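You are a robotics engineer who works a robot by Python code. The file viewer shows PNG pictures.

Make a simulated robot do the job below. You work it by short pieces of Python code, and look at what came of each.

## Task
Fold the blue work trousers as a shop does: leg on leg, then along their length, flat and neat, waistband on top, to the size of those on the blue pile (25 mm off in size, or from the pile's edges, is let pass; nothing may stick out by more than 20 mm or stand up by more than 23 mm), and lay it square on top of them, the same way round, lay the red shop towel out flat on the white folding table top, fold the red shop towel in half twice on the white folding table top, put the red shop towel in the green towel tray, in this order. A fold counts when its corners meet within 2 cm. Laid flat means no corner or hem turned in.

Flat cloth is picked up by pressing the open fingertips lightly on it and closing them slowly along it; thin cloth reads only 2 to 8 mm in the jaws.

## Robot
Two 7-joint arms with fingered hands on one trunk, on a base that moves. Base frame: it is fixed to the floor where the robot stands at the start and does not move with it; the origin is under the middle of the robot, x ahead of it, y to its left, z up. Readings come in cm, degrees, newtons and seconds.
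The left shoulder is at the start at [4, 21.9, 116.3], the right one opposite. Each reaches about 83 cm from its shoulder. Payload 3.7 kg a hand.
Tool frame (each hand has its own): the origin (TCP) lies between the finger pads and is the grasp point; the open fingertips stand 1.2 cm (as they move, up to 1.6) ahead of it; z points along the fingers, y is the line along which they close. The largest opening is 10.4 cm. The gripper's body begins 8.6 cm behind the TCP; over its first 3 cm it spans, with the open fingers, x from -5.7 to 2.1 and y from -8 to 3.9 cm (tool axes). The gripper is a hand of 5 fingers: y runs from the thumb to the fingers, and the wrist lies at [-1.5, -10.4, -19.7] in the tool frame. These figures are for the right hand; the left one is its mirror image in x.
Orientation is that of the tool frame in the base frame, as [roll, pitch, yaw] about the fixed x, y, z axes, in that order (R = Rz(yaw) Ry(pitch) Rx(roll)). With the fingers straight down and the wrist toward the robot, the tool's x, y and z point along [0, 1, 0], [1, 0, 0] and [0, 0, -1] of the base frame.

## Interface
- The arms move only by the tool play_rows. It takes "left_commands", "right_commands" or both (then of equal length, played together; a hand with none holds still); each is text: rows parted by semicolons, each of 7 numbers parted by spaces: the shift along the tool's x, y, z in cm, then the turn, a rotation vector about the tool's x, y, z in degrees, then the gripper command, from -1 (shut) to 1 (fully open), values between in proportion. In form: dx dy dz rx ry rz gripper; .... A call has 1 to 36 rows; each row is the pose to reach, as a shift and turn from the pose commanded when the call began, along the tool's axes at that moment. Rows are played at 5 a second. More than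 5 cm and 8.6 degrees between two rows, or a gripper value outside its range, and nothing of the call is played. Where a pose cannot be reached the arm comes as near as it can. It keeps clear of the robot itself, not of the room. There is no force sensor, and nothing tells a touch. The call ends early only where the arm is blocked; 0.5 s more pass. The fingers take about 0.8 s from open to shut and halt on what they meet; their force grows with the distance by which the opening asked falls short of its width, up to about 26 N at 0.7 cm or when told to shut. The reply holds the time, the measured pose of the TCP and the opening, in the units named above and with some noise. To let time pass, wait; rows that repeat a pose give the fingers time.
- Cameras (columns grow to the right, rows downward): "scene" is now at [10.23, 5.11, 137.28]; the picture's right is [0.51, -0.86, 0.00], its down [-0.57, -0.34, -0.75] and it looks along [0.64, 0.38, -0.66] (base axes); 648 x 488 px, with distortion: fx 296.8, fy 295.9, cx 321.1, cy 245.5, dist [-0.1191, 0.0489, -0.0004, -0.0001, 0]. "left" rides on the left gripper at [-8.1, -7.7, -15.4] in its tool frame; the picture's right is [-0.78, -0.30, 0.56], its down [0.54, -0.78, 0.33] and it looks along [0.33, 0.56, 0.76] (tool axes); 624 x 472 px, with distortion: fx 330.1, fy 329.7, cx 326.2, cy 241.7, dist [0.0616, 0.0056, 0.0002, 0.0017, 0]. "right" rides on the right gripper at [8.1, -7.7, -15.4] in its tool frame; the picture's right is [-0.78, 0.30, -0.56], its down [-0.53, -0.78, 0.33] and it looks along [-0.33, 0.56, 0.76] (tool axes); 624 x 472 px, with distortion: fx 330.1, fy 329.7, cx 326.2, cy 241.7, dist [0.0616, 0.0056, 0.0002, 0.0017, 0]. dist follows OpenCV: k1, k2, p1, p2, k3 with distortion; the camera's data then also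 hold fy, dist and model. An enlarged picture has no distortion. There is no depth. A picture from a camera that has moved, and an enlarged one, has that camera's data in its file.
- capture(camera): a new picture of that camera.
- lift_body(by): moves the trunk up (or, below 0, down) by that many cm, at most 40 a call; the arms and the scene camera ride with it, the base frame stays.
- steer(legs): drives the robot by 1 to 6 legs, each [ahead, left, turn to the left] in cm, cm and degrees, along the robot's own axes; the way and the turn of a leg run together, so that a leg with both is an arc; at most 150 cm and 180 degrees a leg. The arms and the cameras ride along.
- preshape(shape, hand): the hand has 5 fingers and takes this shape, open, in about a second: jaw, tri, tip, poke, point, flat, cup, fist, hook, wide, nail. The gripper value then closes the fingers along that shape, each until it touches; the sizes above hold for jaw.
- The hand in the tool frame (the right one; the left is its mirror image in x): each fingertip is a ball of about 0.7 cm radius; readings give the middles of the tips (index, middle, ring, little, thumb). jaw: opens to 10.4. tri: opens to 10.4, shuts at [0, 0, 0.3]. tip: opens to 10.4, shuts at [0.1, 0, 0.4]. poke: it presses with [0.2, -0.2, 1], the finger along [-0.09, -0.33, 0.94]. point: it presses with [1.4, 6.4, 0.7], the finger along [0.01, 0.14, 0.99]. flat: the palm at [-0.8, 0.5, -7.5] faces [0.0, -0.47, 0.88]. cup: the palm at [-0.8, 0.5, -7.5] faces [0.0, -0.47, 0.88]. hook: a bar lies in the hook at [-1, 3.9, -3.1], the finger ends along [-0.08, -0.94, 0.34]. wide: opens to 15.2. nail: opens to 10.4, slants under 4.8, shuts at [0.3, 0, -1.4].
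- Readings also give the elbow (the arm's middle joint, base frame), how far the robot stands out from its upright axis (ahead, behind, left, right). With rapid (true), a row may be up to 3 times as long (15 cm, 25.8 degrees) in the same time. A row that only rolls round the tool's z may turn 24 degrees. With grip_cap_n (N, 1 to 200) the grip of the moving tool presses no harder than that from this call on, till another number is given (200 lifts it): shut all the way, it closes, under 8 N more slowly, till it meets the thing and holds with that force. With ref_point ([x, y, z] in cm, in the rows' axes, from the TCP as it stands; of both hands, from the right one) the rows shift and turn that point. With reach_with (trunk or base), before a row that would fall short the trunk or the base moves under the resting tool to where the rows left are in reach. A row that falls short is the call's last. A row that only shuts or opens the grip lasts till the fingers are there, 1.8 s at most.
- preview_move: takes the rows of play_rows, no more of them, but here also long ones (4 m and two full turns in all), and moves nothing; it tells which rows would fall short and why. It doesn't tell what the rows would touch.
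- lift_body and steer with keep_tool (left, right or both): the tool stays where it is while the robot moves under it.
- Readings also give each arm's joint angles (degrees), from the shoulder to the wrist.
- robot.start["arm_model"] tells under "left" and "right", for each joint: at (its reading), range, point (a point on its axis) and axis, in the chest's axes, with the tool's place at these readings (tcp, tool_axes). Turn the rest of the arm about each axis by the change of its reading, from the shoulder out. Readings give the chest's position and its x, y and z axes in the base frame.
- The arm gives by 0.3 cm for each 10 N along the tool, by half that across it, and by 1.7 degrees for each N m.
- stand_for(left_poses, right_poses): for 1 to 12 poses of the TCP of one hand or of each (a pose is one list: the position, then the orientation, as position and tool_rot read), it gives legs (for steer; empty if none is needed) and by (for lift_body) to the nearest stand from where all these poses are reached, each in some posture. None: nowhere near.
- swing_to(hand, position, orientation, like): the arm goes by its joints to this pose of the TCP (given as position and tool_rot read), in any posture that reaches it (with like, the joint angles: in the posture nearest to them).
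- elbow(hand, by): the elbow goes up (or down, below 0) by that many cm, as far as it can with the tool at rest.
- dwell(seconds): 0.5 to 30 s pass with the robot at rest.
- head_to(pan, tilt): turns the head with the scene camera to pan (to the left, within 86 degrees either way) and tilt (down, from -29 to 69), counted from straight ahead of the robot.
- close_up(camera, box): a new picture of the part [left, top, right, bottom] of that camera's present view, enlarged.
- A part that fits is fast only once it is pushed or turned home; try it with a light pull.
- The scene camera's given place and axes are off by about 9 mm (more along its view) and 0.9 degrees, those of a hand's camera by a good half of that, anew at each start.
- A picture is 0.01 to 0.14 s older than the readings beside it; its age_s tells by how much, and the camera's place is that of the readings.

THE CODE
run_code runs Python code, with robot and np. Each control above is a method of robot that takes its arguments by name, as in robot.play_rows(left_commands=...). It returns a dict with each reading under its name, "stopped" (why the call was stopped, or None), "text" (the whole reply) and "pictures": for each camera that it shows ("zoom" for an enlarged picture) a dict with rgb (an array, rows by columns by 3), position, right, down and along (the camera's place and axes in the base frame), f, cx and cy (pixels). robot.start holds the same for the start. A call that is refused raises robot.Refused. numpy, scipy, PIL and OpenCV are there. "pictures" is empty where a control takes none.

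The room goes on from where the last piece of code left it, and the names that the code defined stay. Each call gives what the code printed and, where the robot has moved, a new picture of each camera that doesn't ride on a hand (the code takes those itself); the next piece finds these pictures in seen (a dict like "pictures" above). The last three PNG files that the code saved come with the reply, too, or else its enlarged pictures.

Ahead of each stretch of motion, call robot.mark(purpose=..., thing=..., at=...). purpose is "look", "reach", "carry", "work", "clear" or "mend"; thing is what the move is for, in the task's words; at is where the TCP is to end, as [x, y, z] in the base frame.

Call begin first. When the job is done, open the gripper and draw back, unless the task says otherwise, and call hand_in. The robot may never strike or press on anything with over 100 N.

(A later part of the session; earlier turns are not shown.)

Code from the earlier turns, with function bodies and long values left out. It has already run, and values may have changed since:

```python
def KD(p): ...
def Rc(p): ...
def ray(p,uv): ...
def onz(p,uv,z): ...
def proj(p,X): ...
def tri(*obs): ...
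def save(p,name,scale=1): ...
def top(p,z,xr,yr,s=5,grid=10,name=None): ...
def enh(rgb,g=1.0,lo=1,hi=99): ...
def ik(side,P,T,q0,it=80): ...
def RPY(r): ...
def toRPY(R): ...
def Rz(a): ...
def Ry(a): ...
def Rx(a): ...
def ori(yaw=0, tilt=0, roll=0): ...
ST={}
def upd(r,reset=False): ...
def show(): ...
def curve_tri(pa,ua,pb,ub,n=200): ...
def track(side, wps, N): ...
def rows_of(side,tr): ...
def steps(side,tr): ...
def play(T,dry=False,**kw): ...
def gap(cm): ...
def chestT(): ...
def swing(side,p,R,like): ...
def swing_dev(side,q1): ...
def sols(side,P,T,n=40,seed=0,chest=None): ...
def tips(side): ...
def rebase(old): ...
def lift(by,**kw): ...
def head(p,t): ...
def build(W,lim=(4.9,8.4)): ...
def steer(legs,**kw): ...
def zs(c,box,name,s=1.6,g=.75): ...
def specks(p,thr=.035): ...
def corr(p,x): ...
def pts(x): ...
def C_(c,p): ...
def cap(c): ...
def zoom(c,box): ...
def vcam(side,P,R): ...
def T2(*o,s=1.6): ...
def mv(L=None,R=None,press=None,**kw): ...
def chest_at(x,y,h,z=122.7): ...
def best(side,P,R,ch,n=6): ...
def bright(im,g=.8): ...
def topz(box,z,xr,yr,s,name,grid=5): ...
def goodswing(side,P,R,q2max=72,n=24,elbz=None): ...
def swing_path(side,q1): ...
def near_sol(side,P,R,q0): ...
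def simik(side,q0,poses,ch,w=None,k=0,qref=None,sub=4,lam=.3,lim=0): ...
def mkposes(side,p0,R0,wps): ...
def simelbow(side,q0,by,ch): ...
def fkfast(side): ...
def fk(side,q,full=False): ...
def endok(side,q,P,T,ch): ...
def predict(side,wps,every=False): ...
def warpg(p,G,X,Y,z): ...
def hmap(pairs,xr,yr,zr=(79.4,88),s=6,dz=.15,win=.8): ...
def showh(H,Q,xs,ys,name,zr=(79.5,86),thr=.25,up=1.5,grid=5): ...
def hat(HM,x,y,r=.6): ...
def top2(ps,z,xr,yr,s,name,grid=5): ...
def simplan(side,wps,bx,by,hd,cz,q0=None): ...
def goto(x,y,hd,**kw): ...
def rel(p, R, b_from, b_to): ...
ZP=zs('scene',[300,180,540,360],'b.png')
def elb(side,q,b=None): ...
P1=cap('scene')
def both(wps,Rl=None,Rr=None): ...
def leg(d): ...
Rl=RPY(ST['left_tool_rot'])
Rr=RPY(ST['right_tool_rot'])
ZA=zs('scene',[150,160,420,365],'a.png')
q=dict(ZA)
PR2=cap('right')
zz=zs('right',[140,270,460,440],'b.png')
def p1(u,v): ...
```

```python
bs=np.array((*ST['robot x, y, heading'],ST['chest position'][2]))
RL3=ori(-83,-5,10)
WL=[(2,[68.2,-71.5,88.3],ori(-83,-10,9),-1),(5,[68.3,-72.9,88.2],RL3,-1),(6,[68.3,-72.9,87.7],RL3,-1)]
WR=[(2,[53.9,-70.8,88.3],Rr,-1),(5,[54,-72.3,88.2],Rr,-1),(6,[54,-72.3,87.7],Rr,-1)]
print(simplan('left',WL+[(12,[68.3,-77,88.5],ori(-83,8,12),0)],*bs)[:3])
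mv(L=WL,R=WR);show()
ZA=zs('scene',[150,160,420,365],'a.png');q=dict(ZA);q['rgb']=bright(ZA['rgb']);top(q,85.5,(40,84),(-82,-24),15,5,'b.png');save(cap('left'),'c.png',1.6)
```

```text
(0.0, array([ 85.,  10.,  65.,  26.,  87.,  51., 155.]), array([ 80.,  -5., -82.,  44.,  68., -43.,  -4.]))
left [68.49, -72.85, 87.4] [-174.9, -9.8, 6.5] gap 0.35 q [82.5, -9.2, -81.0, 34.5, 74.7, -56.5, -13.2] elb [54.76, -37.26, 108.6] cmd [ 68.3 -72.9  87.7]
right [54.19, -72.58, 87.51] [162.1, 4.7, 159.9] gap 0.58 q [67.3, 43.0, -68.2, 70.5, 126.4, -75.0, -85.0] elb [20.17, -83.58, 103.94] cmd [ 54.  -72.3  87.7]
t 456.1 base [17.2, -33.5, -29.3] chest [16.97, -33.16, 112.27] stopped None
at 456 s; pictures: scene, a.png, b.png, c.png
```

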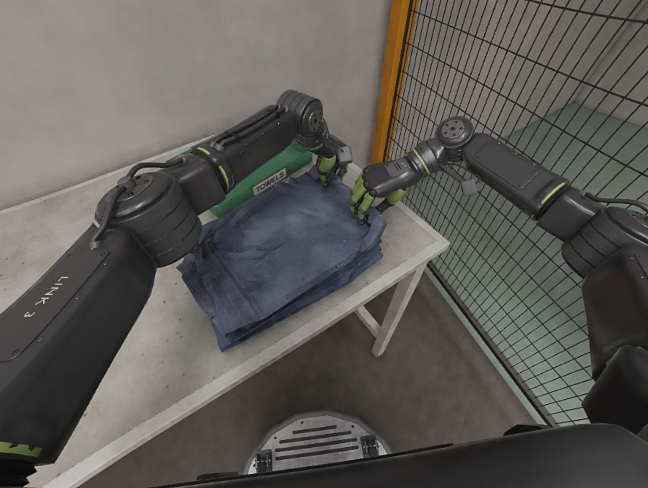

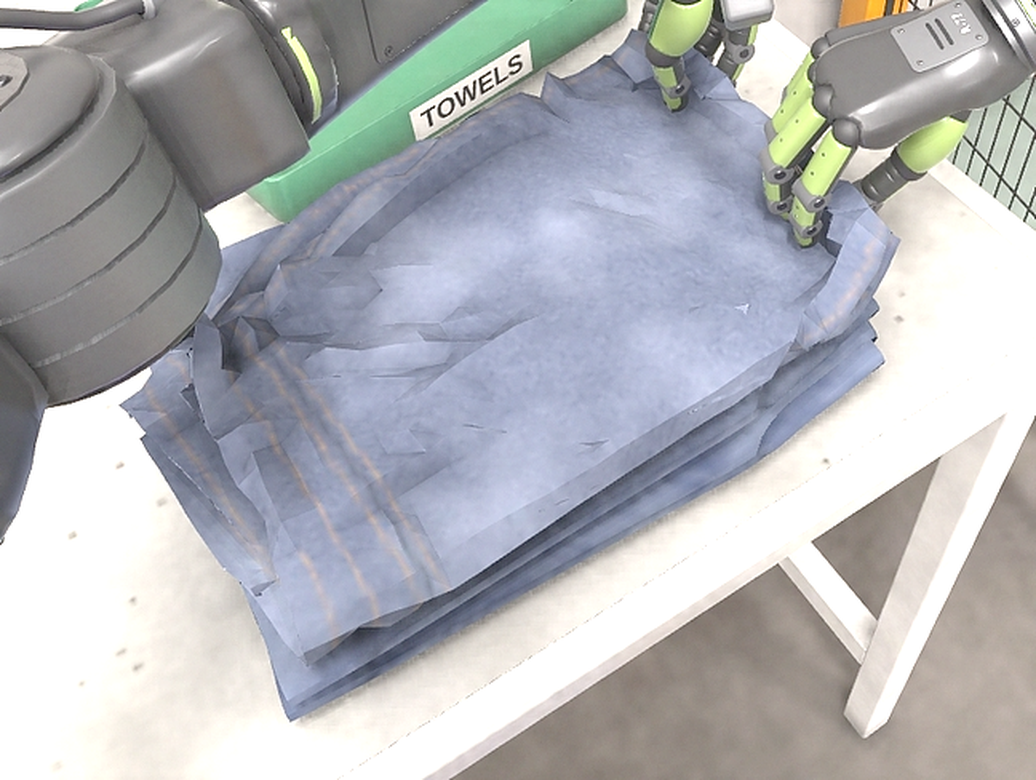

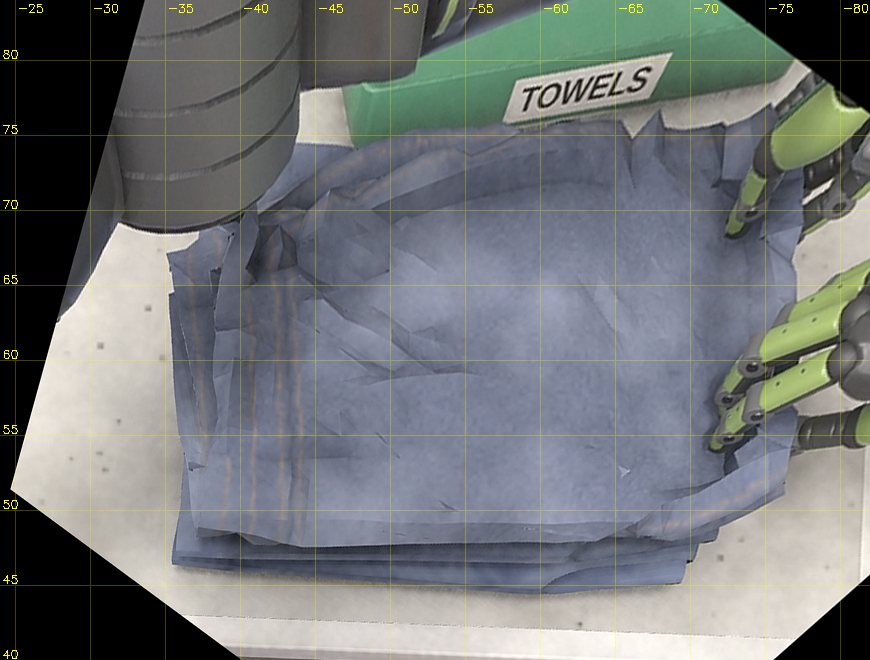

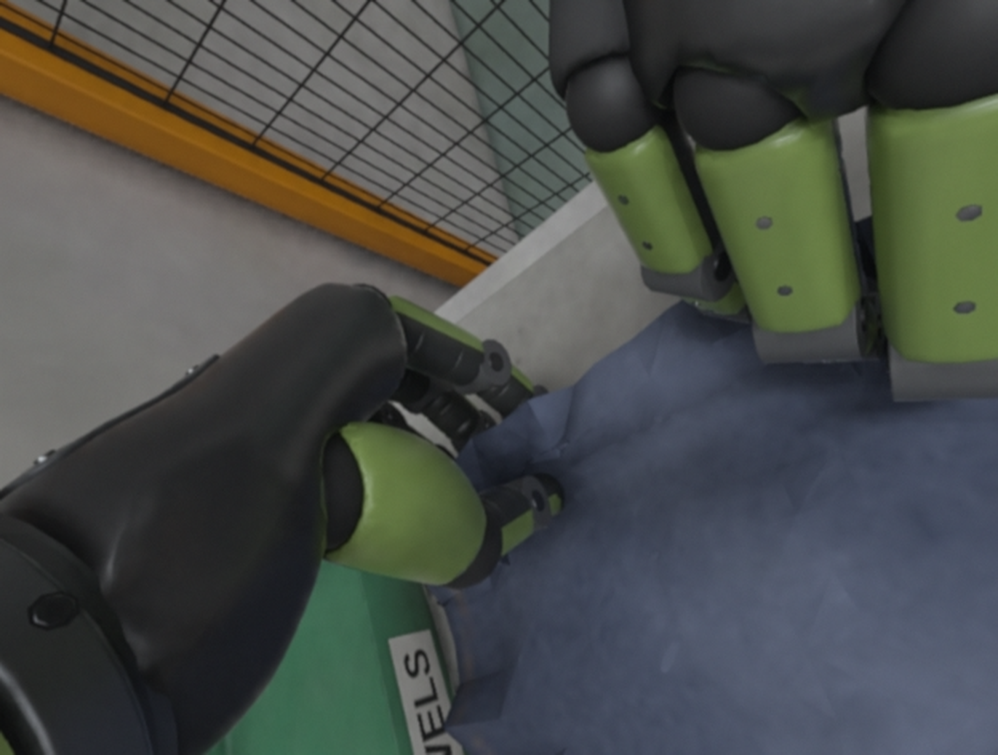

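```python
robot.mark(purpose='clear',thing='blue work trousers',at=[70,-68,102])
WL=[(4,[68.8,-75.2,88.0],ori(-83,0,11),gap(4.5)),(7,[68.8,-75.2,93],ori(-83,3,11),gap(4.5)),(12,[73,-66,103],ori(-75,8,11),gap(4.5))]
WR=[(4,[53.4,-74.7,88.2],ori(72,12,-5),gap(4.5)),(7,[53.4,-74.7,93],ori(70,10,-5),gap(4.5)),(12,[50,-80,101],ori(55,6,-3),gap(4.5))]
for s,W in(('left',WL),('right',WR)):
    e,m,q,Q=simplan(s,W,*bs);print(e,m,q,elb(s,q))
mv(L=WL,R=WR);show()
ZA=zs('scene',[150,160,420,365],'a.png');ZL=cap('left');save(ZL,'b.png',1.6);ZR=cap('right');save(ZR,'c.png',1.6)
```

```text
0.0 [ 78.  13.  66.  32.  89.  55. 159.] [ 92.  16. -77.  69.  71. -60.   7.] [ 61.3 -25.3 114. ]
0.0 [84. 66. 77. 64. 38. 34. 87.] [ 86.  54. -69.  80. 119. -81. -58.] [ 15.1 -85.7 111.6]
left [73.03, -66.34, 102.21] [171.8, -11.0, 16.5] gap 4.62 q [93.3, 15.4, -80.1, 68.8, 72.1, -57.8, 8.1] elb [61.56, -25.88, 114.98] cmd [ 73. -66. 103.]
right [50.25, -79.9, 100.23] [174.9, 2.7, 144.7] gap 4.6 q [85.3, 54.2, -70.0, 80.3, 118.7, -80.5, -58.4] elb [15.3, -85.61, 111.48] cmd [ 50. -80. 101.]
t 459.7 base [17.2, -33.51, -29.3] chest [17.34, -33.57, 112.48] stopped None
at 460 s; pictures: scene, a.png, b.png, c.png
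```

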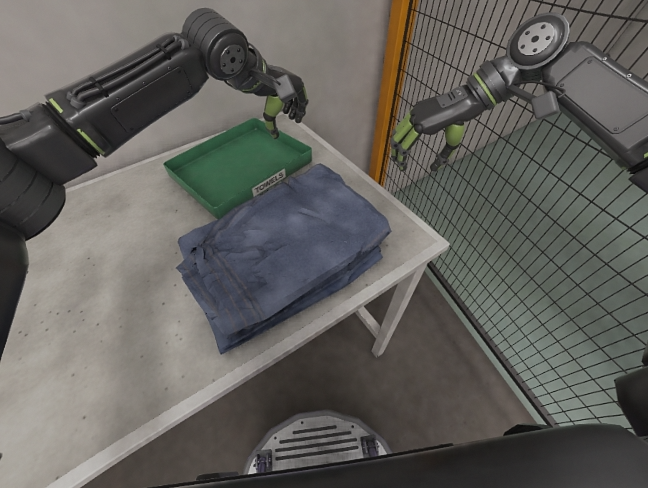

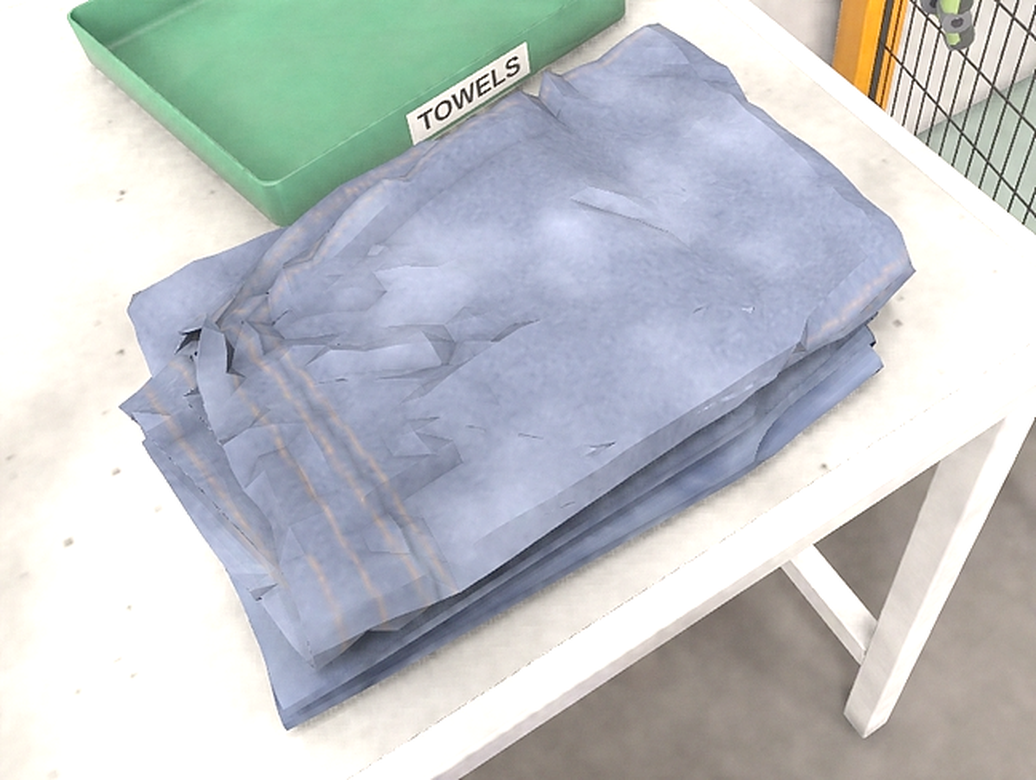

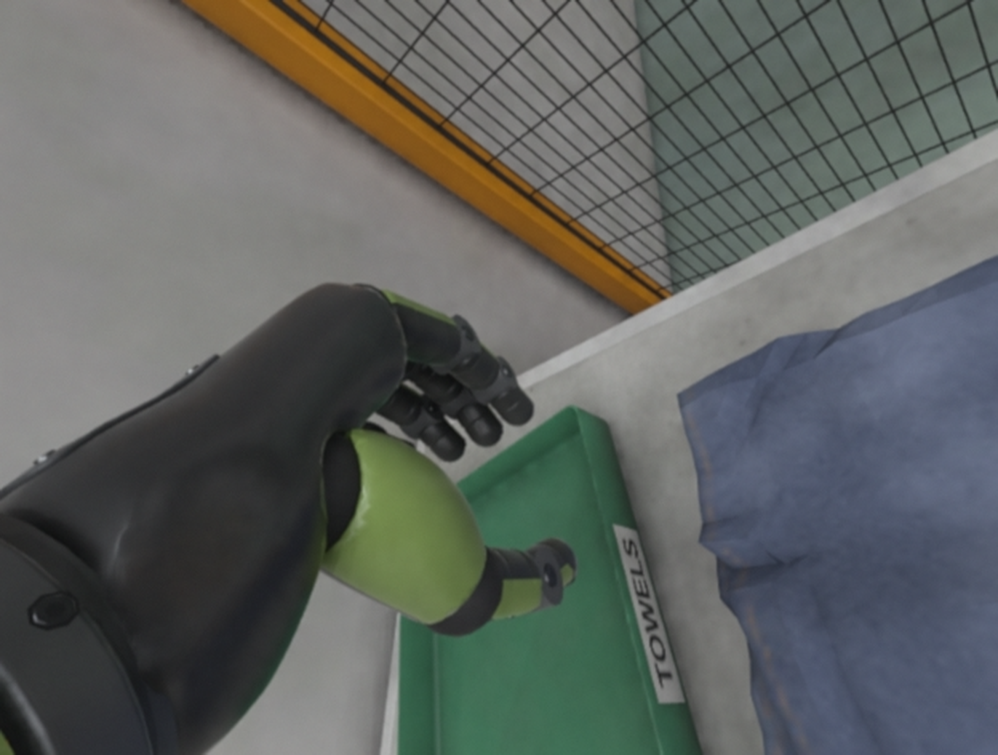

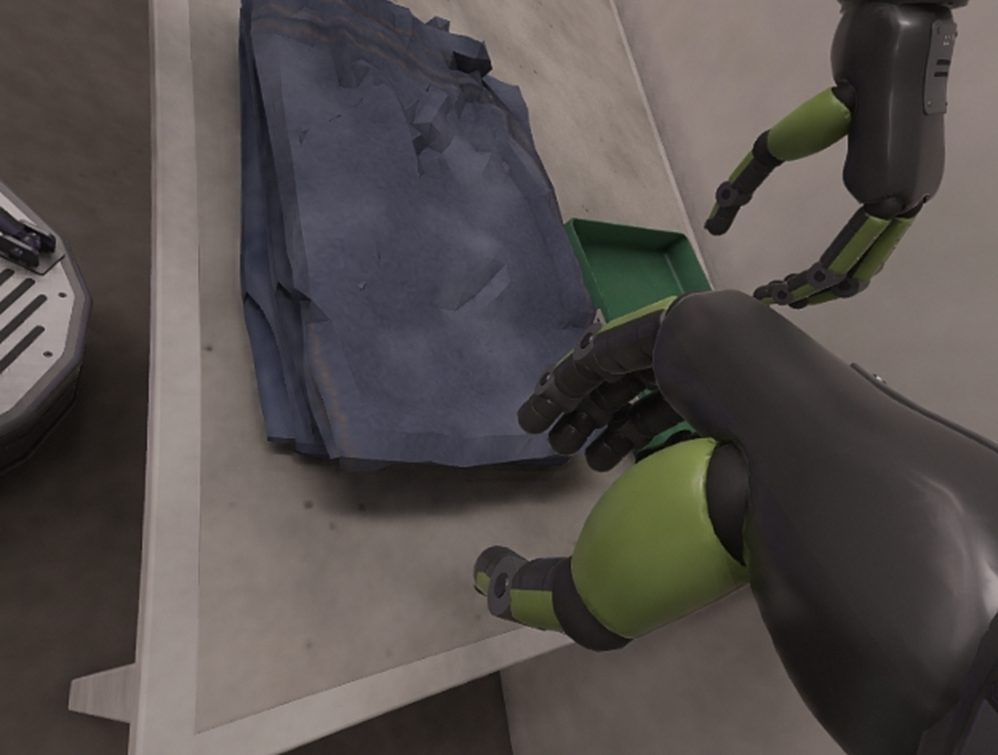

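```python
ZR=zs('right',[130,0,400,310],'c.png');ZLz=zoom('left',[400,140,624,472])
HM=hmap([(ZA,ZR),(ZA,ZL),(ZR,ZL)],(43,80),(-81,-31),s=7,zr=(79.4,93))
showh(*HM,'a.png',zr=(83,92),up=2.4)
ims=[]
for p in (ZA,ZR,ZL):
    q=dict(p);q['rgb']=bright(p['rgb']);ims.append(top(q,86,(42,80),(-82,-30) if p is not ZL else (-82,-56),11,5))
save(np.hstack(ims),'b.png')
```

```text
at 460 s; pictures: c.png, a.png, b.png
```

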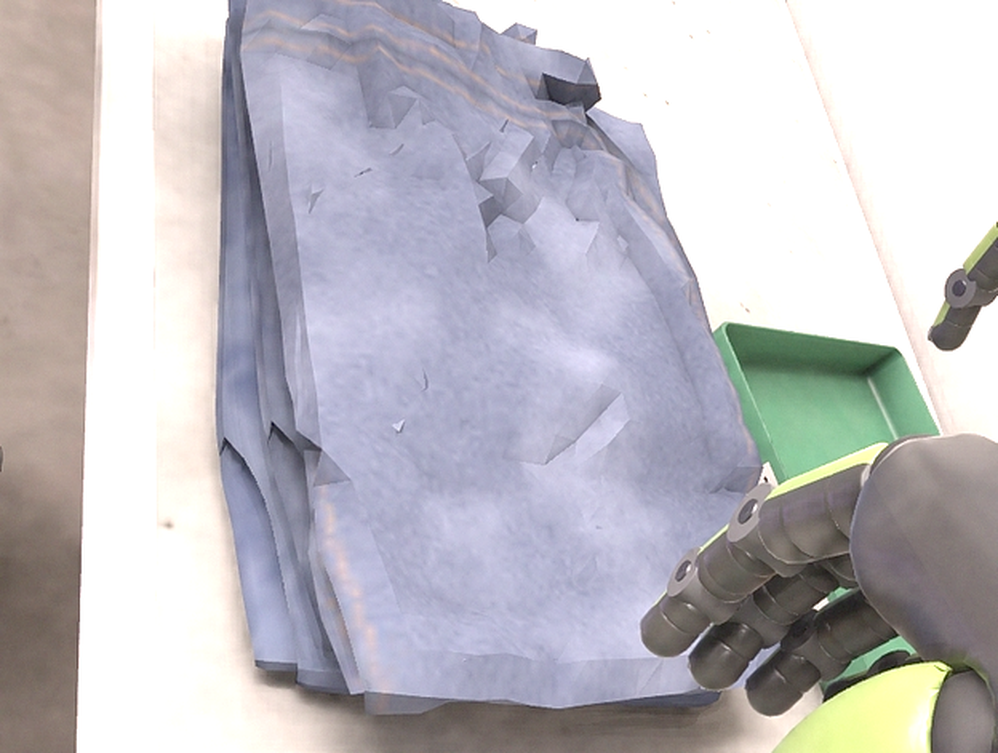

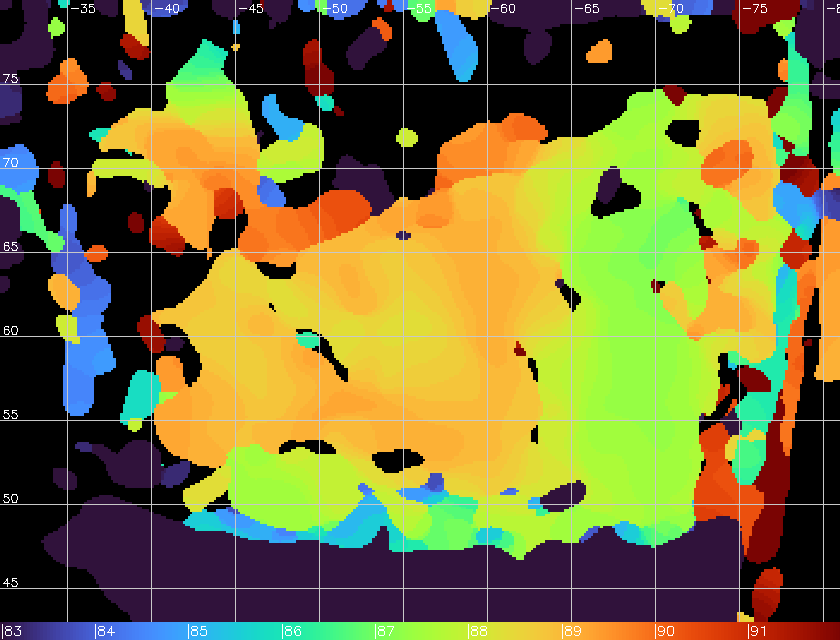

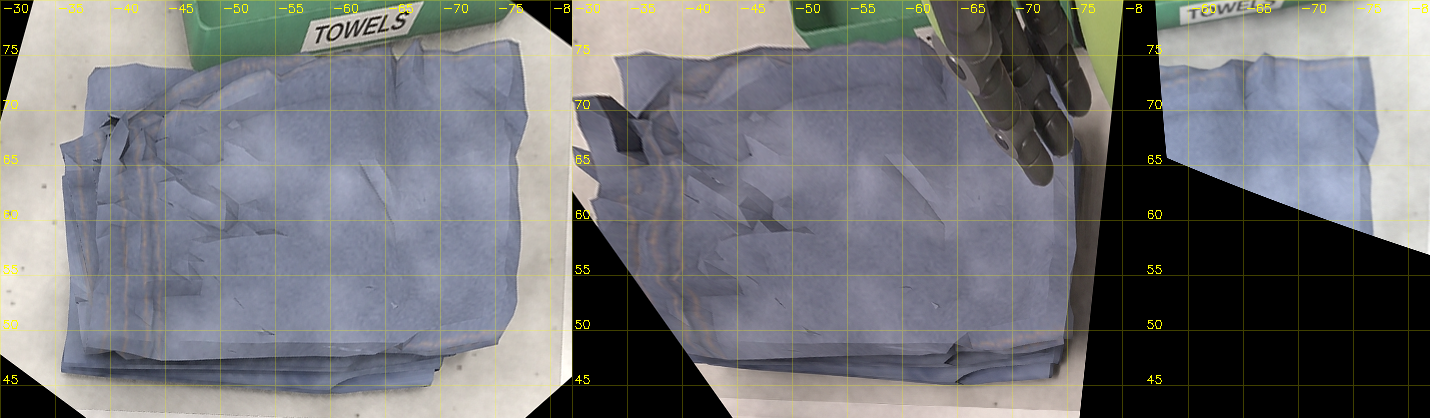

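```python
Z1=zs('scene',[170,215,270,300],'a.png',g=.6);Z2=zs('right',[220,0,350,98],'b.png',g=.6)
```

```text
at 460 s; pictures: a.png, b.png
```

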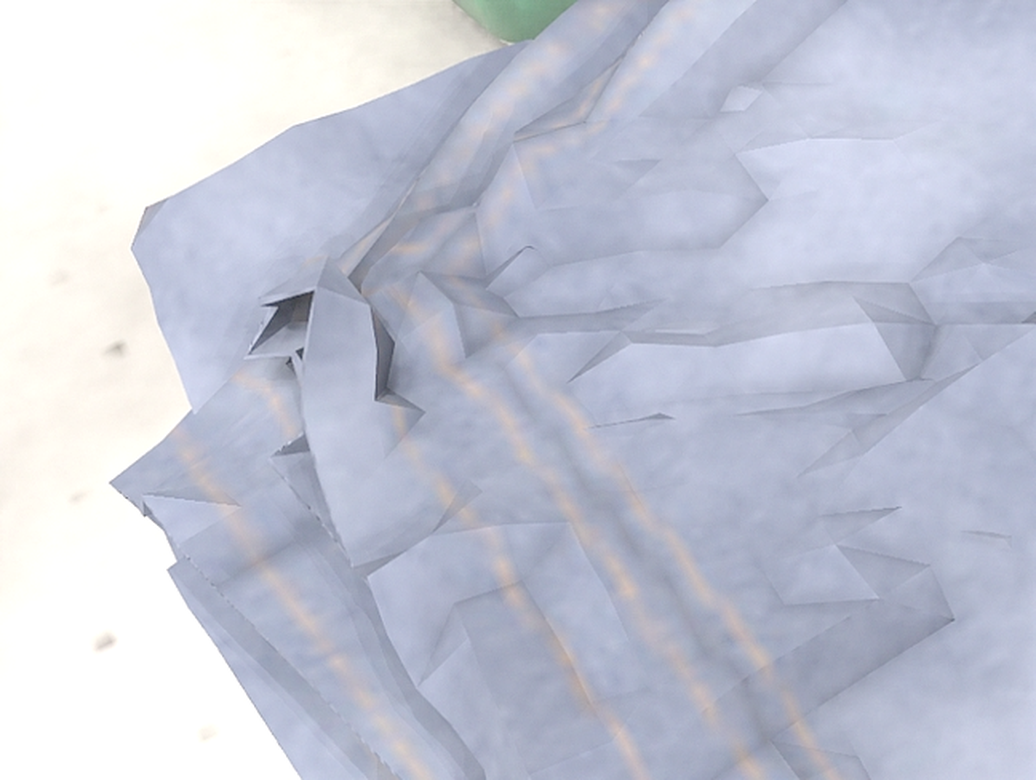

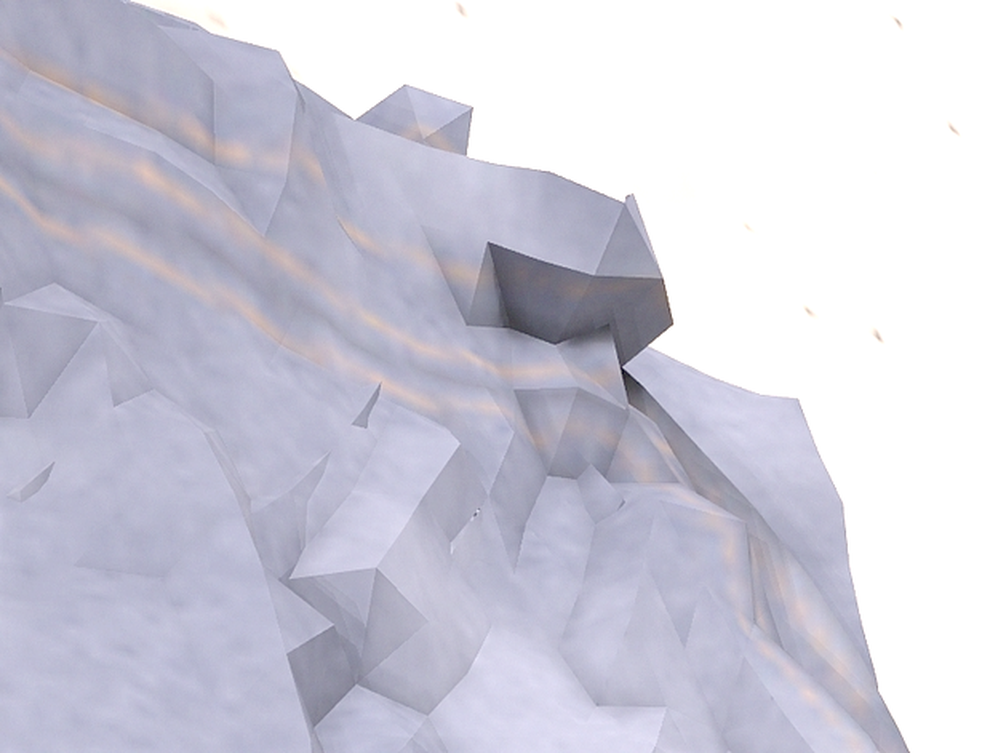

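```python
for n,a,b in (('c1',(375,400),(487,243)),('c2',(365,303),(597,275)),('c3',(327,257),(663,280)),('c4',(316,289),(626,203)),('c5',(424,411),(468,323)),('inner corner',(110,482),(472,107)),('inner2',(143,495),(406,86)),('ridge',(857,298),(376,569)),('ridge2',(918,378),(291,578)),('ridge3',(627,334),(459,442)),('knee far',(147,208),(798,401)),('bulge',(740,152),(665,707)),('b2',(421,272),(578,388))):
    print(n,T2((Z1,*a),(Z2,*b)))
print('fold near',T2((ZA,915,270),(ZR,366,695)))
print('fold far',T2((ZA,657,24),(ZL,678,396)), T2((ZA,727,67),(ZL,778,338)))
print('waist near',T2((ZA,315,667),(ZR,243,2)))
```

```text
c1 (array([ 62.2, -40.7,  89.8]), [0.04, 0.04])
c2 (array([ 63.9, -41.5,  90.7]), [0.04, 0.04])
c3 (array([ 65.1, -41.3,  91.1]), [0.05, 0.05])
c4 (array([ 63.9, -40.8,  91.7]), [0.08, 0.08])
c5 (array([ 62.3, -41.4,  88.7]), [0.05, 0.05])
inner corner (array([ 63.7, -35.7,  89.3]), [0.19, 0.19])
inner2 (array([ 62.4, -36.2,  89.5]), [0.52, 0.52])
ridge (array([ 58.5, -49.7,  89.6]), [0.25, 0.25])
ridge2 (array([ 57. , -49.9,  88.8]), [0.09, 0.09])
ridge3 (array([ 61. , -45.5,  89.3]), [0.07, 0.07])
knee far (array([ 71. , -38.8,  88.8]), [0.07, 0.07])
bulge (array([ 64.4, -49.7,  89.1]), [0.03, 0.03])
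b2 (array([ 64.4, -42.7,  89.6]), [0.38, 0.38])
fold near (array([ 48.9, -74.9,  86.5]), [0.26, 0.26])
fold far (array([ 73.7, -75.1,  88.1]), [0.12, 0.12]) (array([ 67.5, -76.2,  88. ]), [0.11, 0.11])
waist near (array([ 48.7, -37.6,  84. ]), [0.23, 0.23])
at 460 s; pictures: none, as the robot has not moved
```

```python
bs=np.array((*ST['robot x, y, heading'],ST['chest position'][2]))
def fing(side,p,R,g,k=0):
    # TCP that puts the middle between index and middle fingertip at p (jaw opened g cm)
    sx=1 if side=='right' else -1
    return np.array(p,float)-R@np.array([-.25*sx,g/2+.72,.37])
RF=ori(-80,-18,0);G=7
WL=[(8,fing('left',[63.4,-44.5,96],RF,G),RF,gap(G)),(11,fing('left',[63.4,-43.6,91.6],RF,G),RF,gap(G)),(14,fing('left',[64.2,-41.0,90.0],RF,G),RF,gap(G)),(17,fing('left',[64.8,-39.3,88.6],RF,G),RF,gap(G)),(19,fing('left',[64.8,-39.2,88.3],RF,G),RF,gap(G)),(22,fing('left',[64.8,-37.5,93],RF,G),RF,gap(G)),(25,fing('left',[64,-31,96],ori(-82,-4,0),G),ori(-82,-4,0),gap(G))]
e,m,q,Q=simplan('left',WL,*bs);print(e,m,q,Q[17].round(),elb('left',q))
robot.mark(purpose='work',thing='blue work trousers',at=[float(v) for v in WL[4][1]])
mv(L=WL[:5],press=True);show();print(tips('left').round(1))
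zs('scene',[150,190,290,300],'a.png',g=.6);zs('left',[230,170,560,420],'b.png',g=.6);zs('right',[220,0,350,98],'c.png',g=.6);
```

```text
0.0 [ 76.  40.  63.  20.  61.  33. 157.] [ 86.  85. -77. 124. 103. -66. -15.] [ 84.  59. -84. 115.  87. -74.   5.] [ 50.8   8.5 112.8]
left [63.78, -35.65, 90.03] [-162.6, -0.1, 9.6] gap 6.95 q [84.3, 59.1, -83.9, 114.7, 86.2, -72.6, 4.6] elb [60.12, -1.99, 111.19] cmd [ 63.88 -35.4   89.96]
right [50.23, -79.89, 100.23] [175.0, 2.7, 144.7] gap 4.6 q [85.2, 54.1, -70.1, 80.0, 118.7, -80.6, -58.5] elb [15.3, -85.61, 111.48] cmd [ 50.25 -79.9  100.23]
t 463.8 base [17.2, -33.51, -29.3] chest [17.2, -33.5, 112.42] stopped None
[[ 63.8 -39.6  88.3]
 [ 65.6 -39.5  88.3]
 [ 67.1 -39.2  88.8]
 [ 68.7 -39.1  89.9]
 [ 63.1 -31.6  91. ]]
at 464 s; pictures: scene, a.png, b.png, c.png
```

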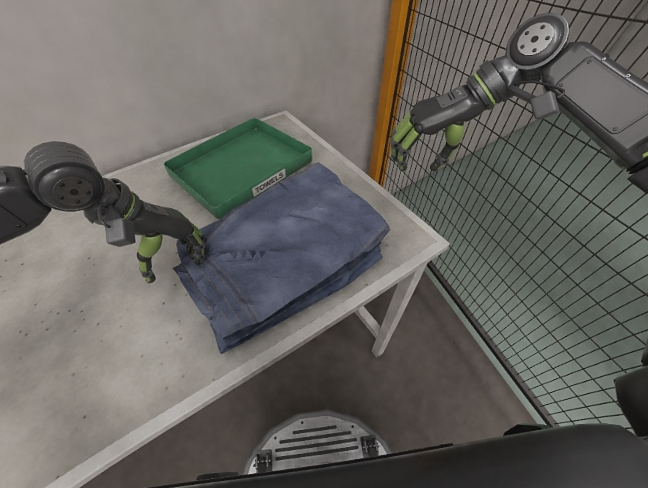

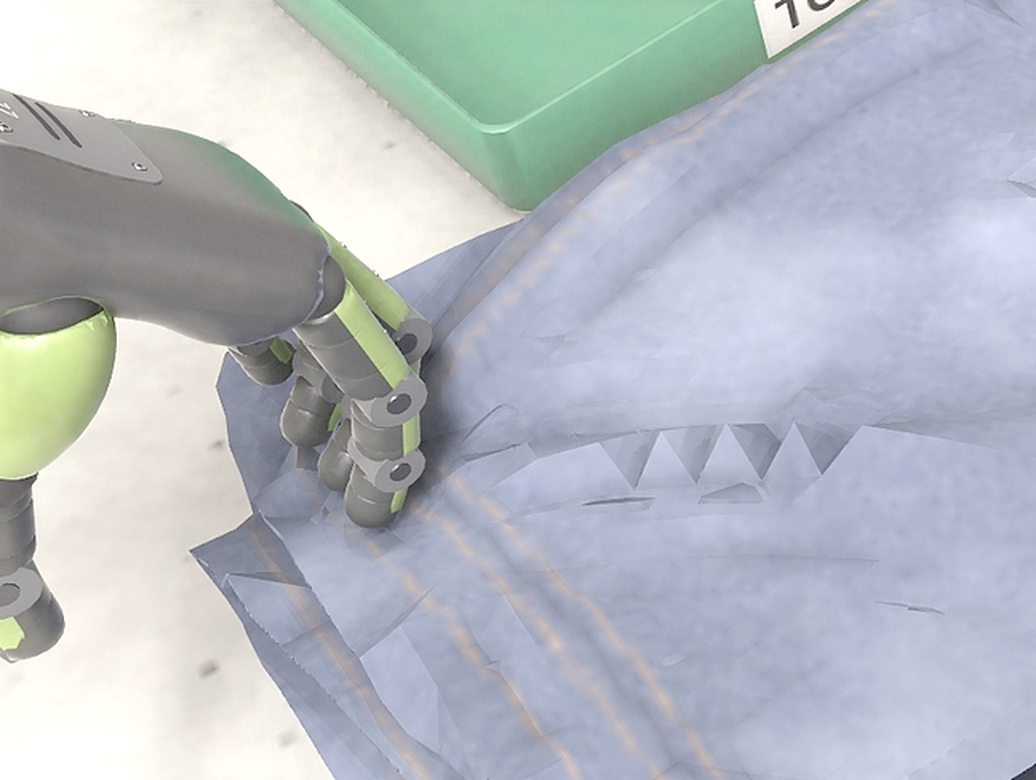

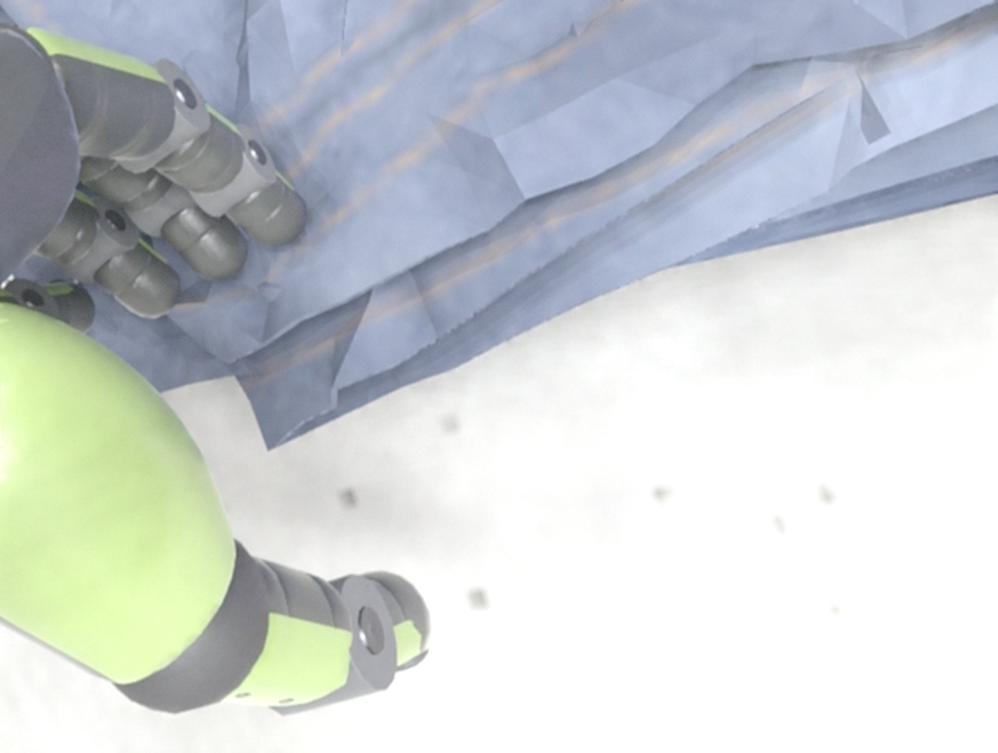

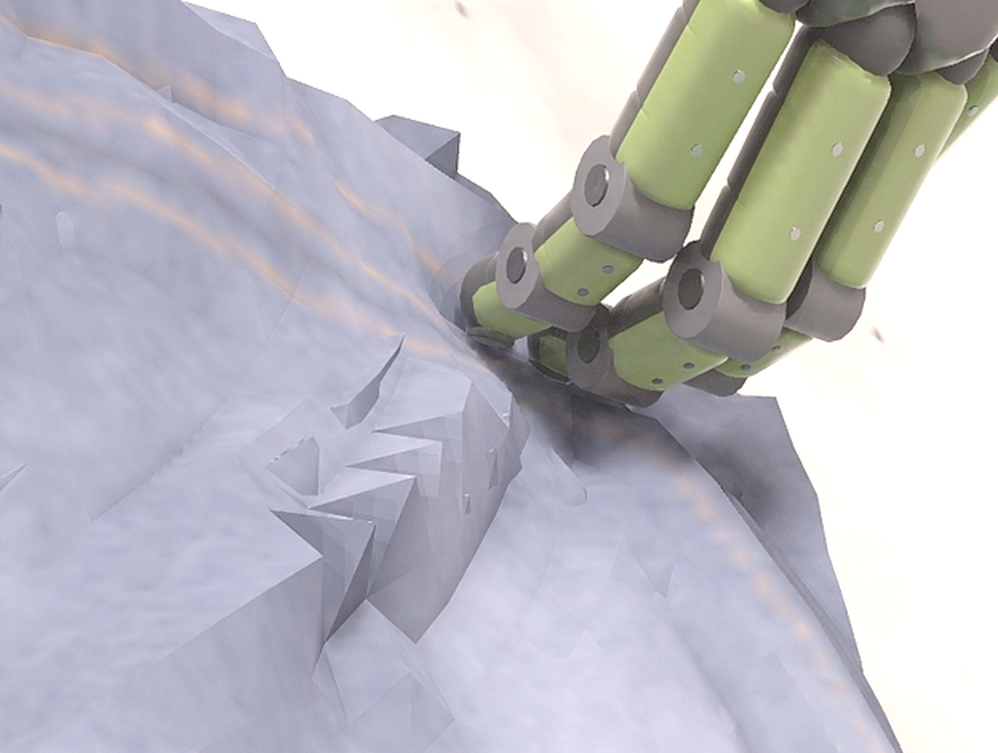

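```python
RP=ori(-86,6,0);G=6
WL=[(3,fing('left',[64.8,-38.6,92],RF,7),RF,gap(7)),(8,fing('left',[62,-30.5,93],RP,G),RP,gap(G))]
print(simplan('left',WL,*bs)[:3])
mv(L=WL);show();print(tips('left').round(1))
ZA=zs('scene',[150,160,420,365],'a.png');ZL=zs('left',[230,0,624,300],'b.png',g=.6);ZR=zs('right',[130,0,400,310],'c.png');
```

```text
(0.0, array([ 82.,  54.,  64.,  17.,  54.,  38., 141.]), array([ 78.,  93., -81., 127., 110., -48., -31.]))
left [61.69, -26.73, 92.83] [173.9, 0.1, 3.7] gap 5.91 q [76.2, 92.4, -79.0, 126.8, 109.3, -48.5, -30.7] elb [47.53, 11.25, 112.86] cmd [ 61.49 -26.79  92.98]
right [50.09, -79.8, 100.21] [175.0, 2.7, 144.7] gap 4.6 q [85.2, 53.9, -70.1, 79.7, 118.7, -80.7, -58.7] elb [15.33, -85.73, 111.6] cmd [ 50.23 -79.89 100.23]
t 465.9 base [17.2, -33.51, -29.3] chest [17.32, -33.42, 112.54] stopped None
[[ 61.3 -30.5  92.7]
 [ 63.  -30.4  92.9]
 [ 64.6 -30.4  93.3]
 [ 66.2 -30.3  94.5]
 [ 61.4 -23.   92.1]]
at 466 s; pictures: scene, a.png, b.png, c.png
```

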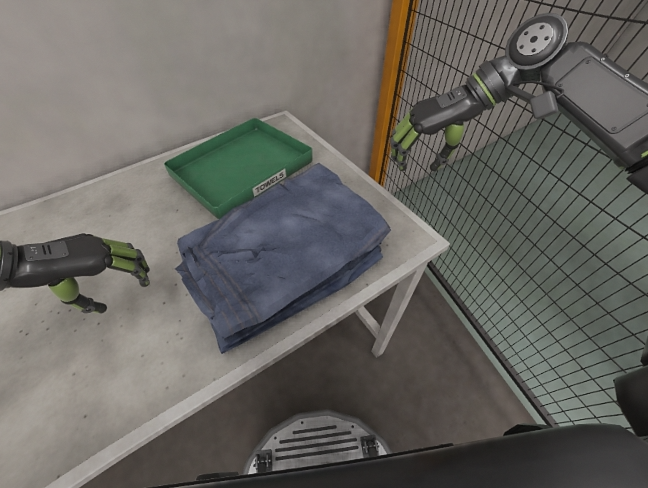

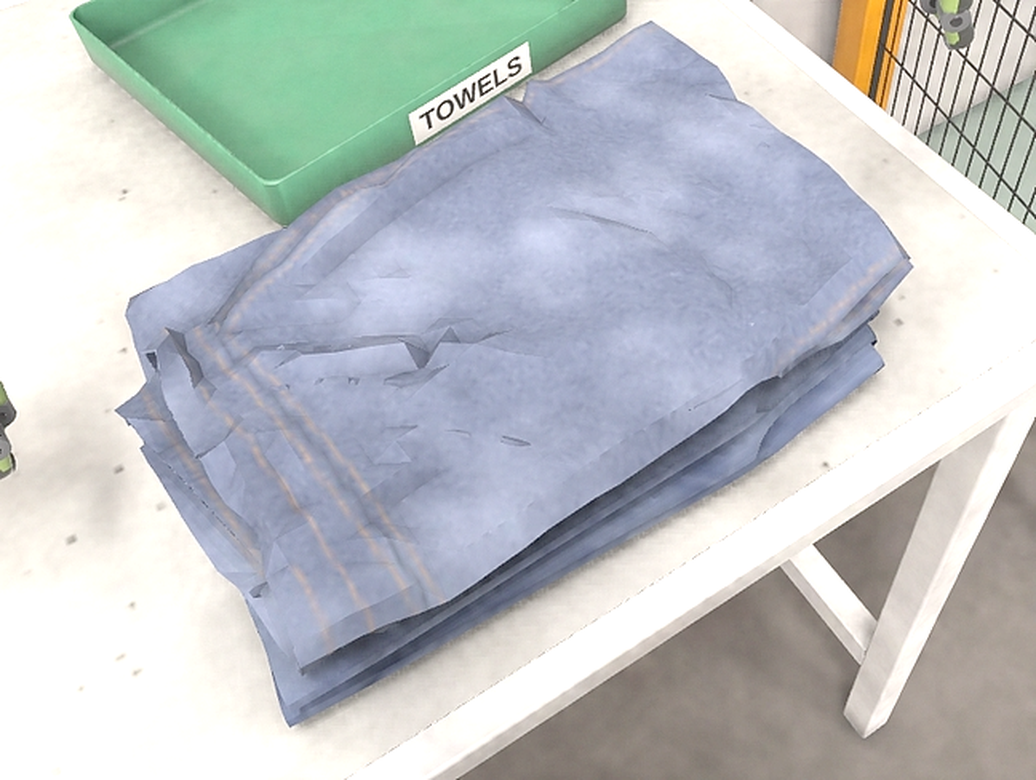

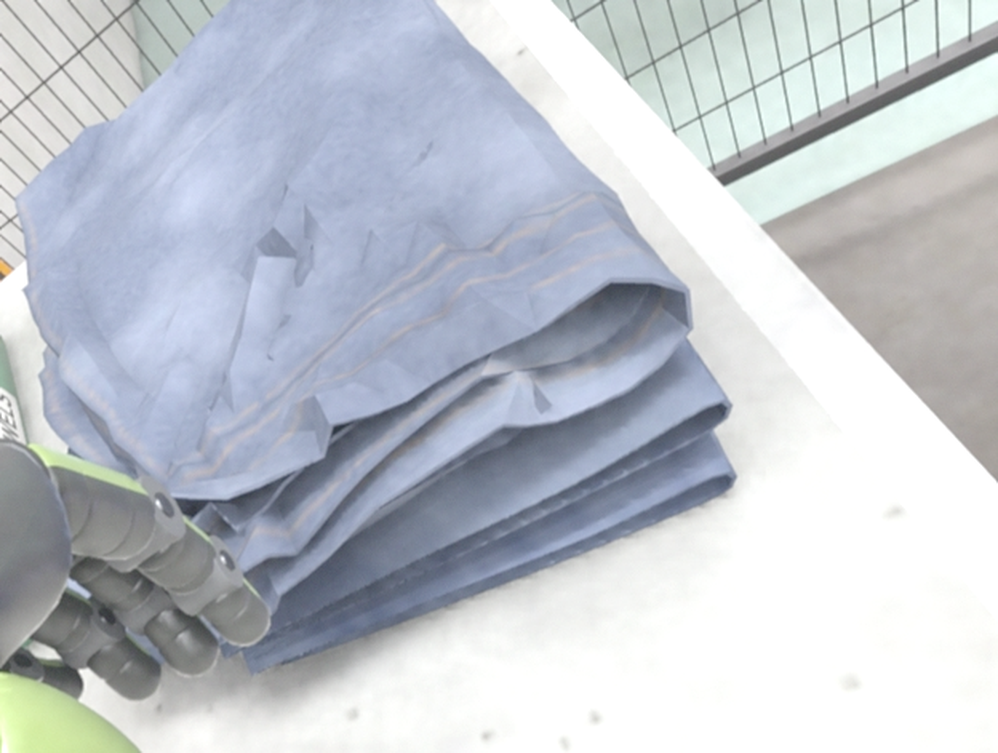

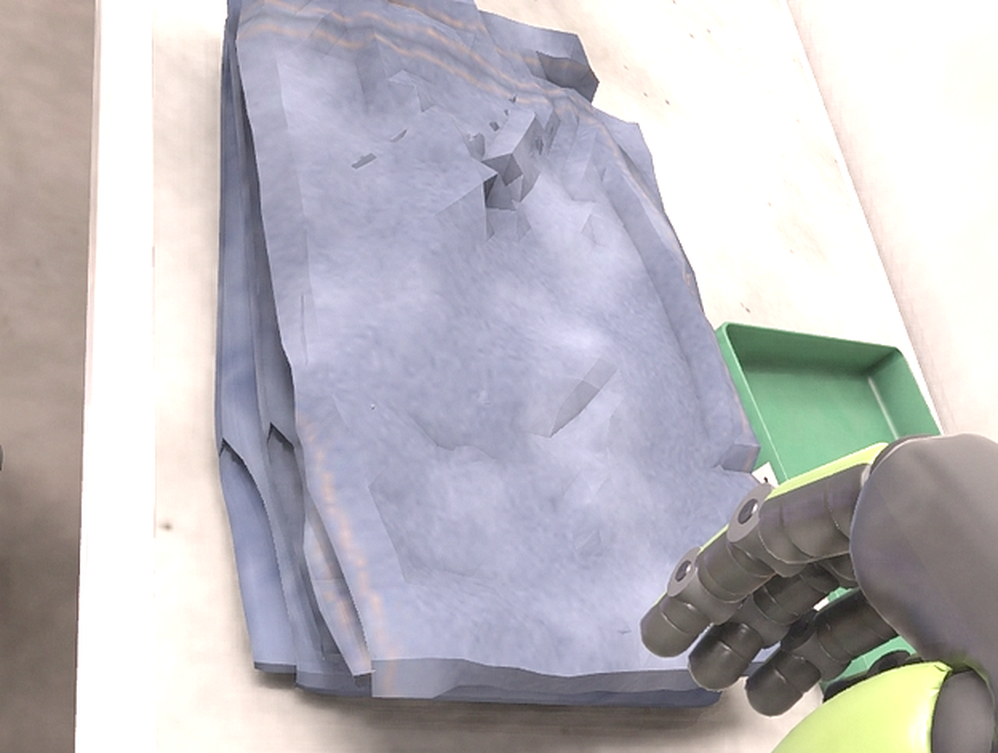

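```python
Z1=zs('scene',[165,215,265,300],'a.png',g=.6);Z2=zs('right',[220,0,350,98],'b.png',g=.6);Z3=zs('left',[260,130,420,250],'c.png',g=.6)
```

```text
at 466 s; pictures: a.png, b.png, c.png
```

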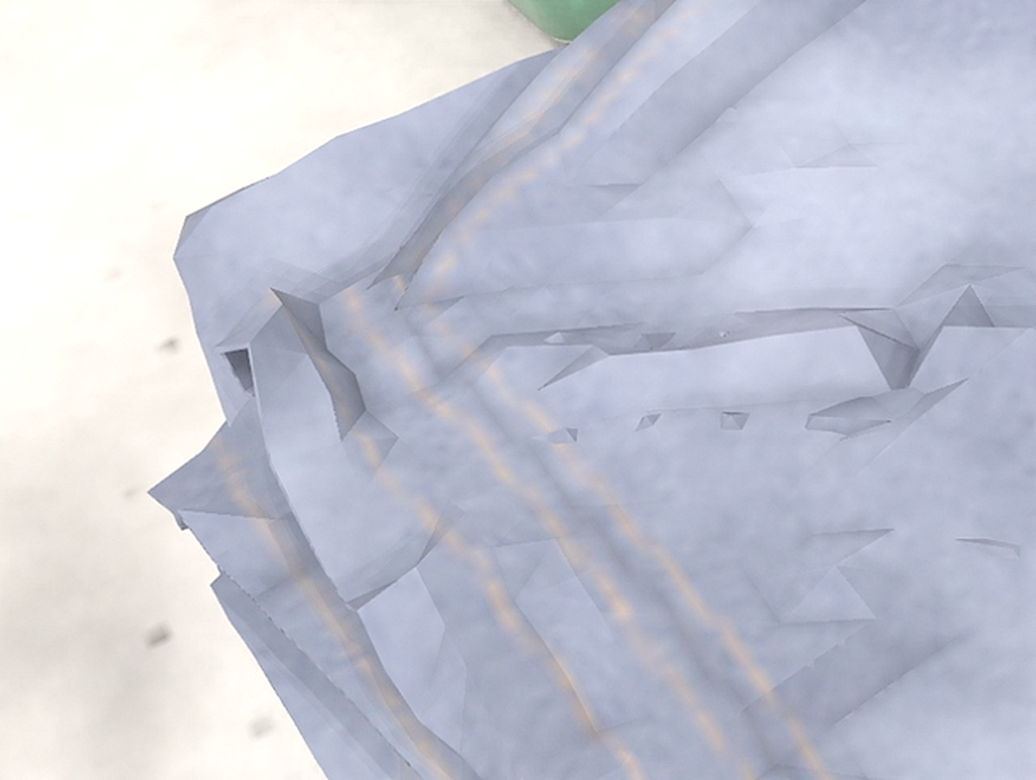

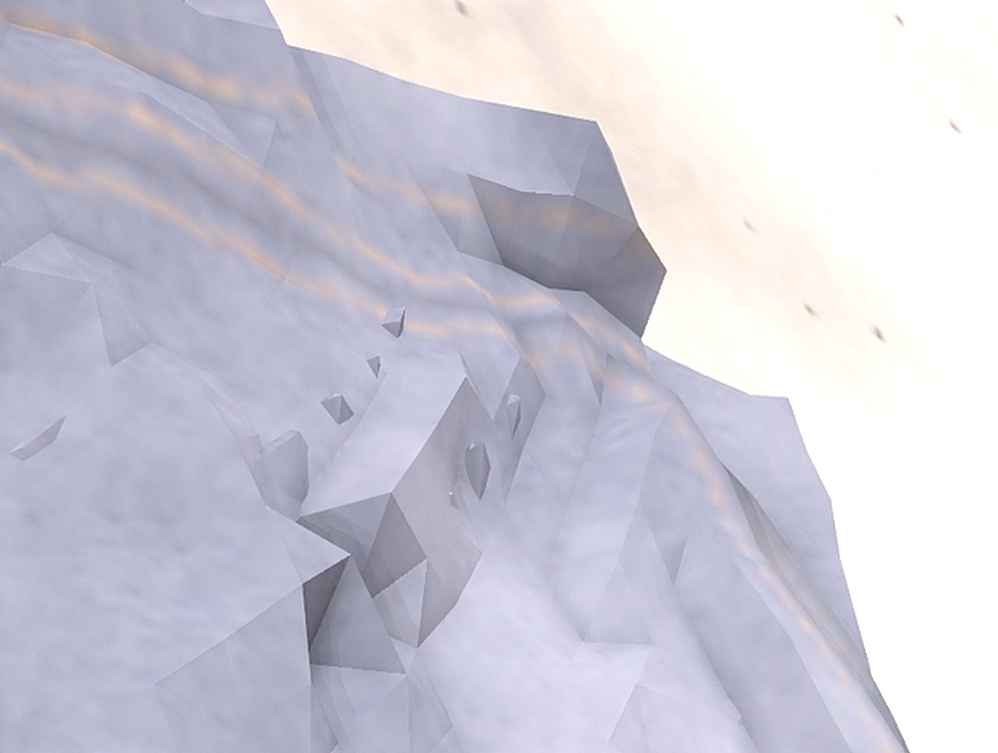

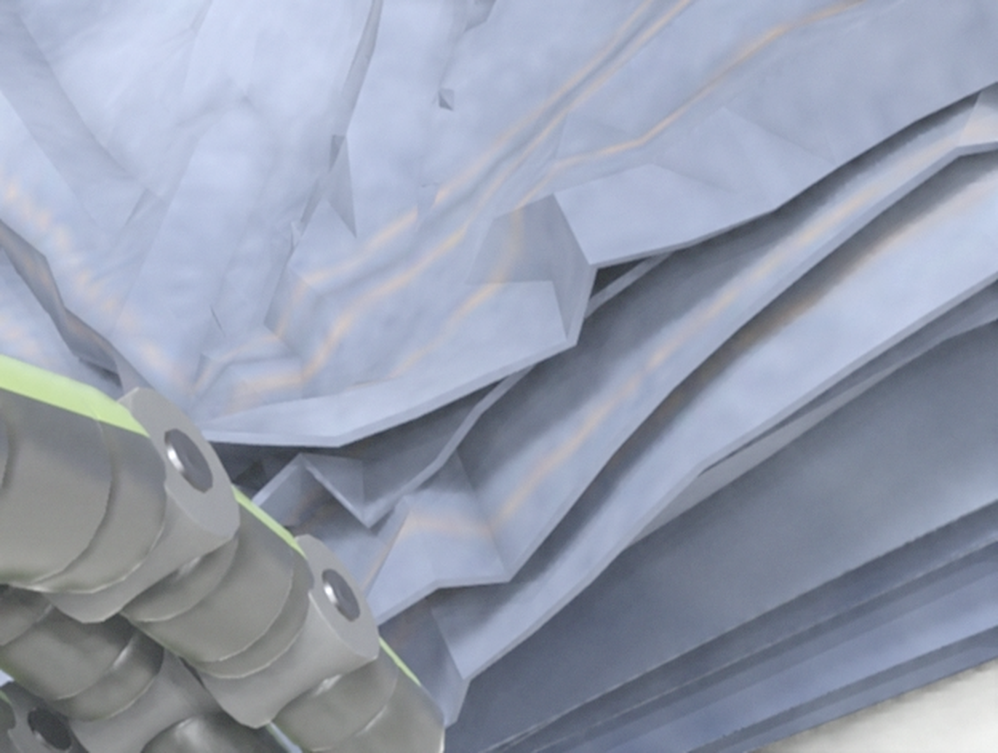

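```python
for n,a,b in (('c1',(342,438),(468,175)),('edge tip',(250,347),(597,122)),('c2',(290,315),(573,195)),('c3',(273,289),(637,226)),('c5',(397,438),(458,250)),('ridge',(842,317),(392,493)),('ridge2',(892,386),(299,518)),('r3',(968,286),(350,555)),('knee far',(187,216),(789,398))):
    print(n,T2((Z1,*a),(Z2,*b)))
print('ruffle',T2((Z1,358,608),(Z3,592,268)),T2((Z1,417,568),(Z3,555,195)),T2((Z1,347,600),(Z3,577,343)))
print('inner',T2((Z1,180,511),(Z3,437,587)))
print('waist near',T2((ZA,302,668),(ZL,690,292)),T2((ZA,272,575),(ZL,612,281)))
print('fold near',T2((ZA,912,262),(ZR,373,697)))
HM=hmap([(ZA,ZR),(ZA,ZL),(ZR,ZL)],(43,80),(-81,-31),s=7,zr=(79.4,93))
showh(*HM,'a.png',zr=(83,92),up=2.4)
ims=[]
for p in (ZA,ZR):
    q=dict(p);q['rgb']=bright(p['rgb']);ims.append(top(q,87.5,(42,80),(-82,-30),12,5))
save(np.hstack(ims),'b.png')
```

```text
c1 (array([ 62.3, -38.9,  89.8]), [0.07, 0.07])
edge tip (array([ 64.1, -38.3,  91.5]), [0.14, 0.14])
c2 (array([ 64.4, -39.2,  90.9]), [0.33, 0.33])
c3 (array([ 65.6, -39.2,  90.8]), [0.1, 0.1])
c5 (array([ 62.4, -39.8,  89. ]), [0.09, 0.09])
ridge (array([ 58.8, -48.2,  90. ]), [0.04, 0.04])
ridge2 (array([ 57.5, -48.4,  89. ]), [0.05, 0.05])
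r3 (array([ 57.5, -50.5,  90.4]), [0.17, 0.17])
knee far (array([ 71.1, -38.4,  88.6]), [0.11, 0.11])
ruffle (array([ 58.4, -37.7,  89.7]), [0.03, 0.03]) (array([ 58.4, -39. ,  90. ]), [0.07, 0.07]) (array([ 59.2, -37.5,  89. ]), [0.03, 0.03])
inner (array([ 62.6, -35.6,  89. ]), [0.49, 0.49])
waist near (array([ 47.9, -37.1,  86.8]), [0.08, 0.08]) (array([ 50.3, -37.5,  89.3]), [0.83, 0.83])
fold near (array([ 49.2, -74.9,  86.7]), [0.2, 0.2])
at 466 s; pictures: a.png, b.png
```

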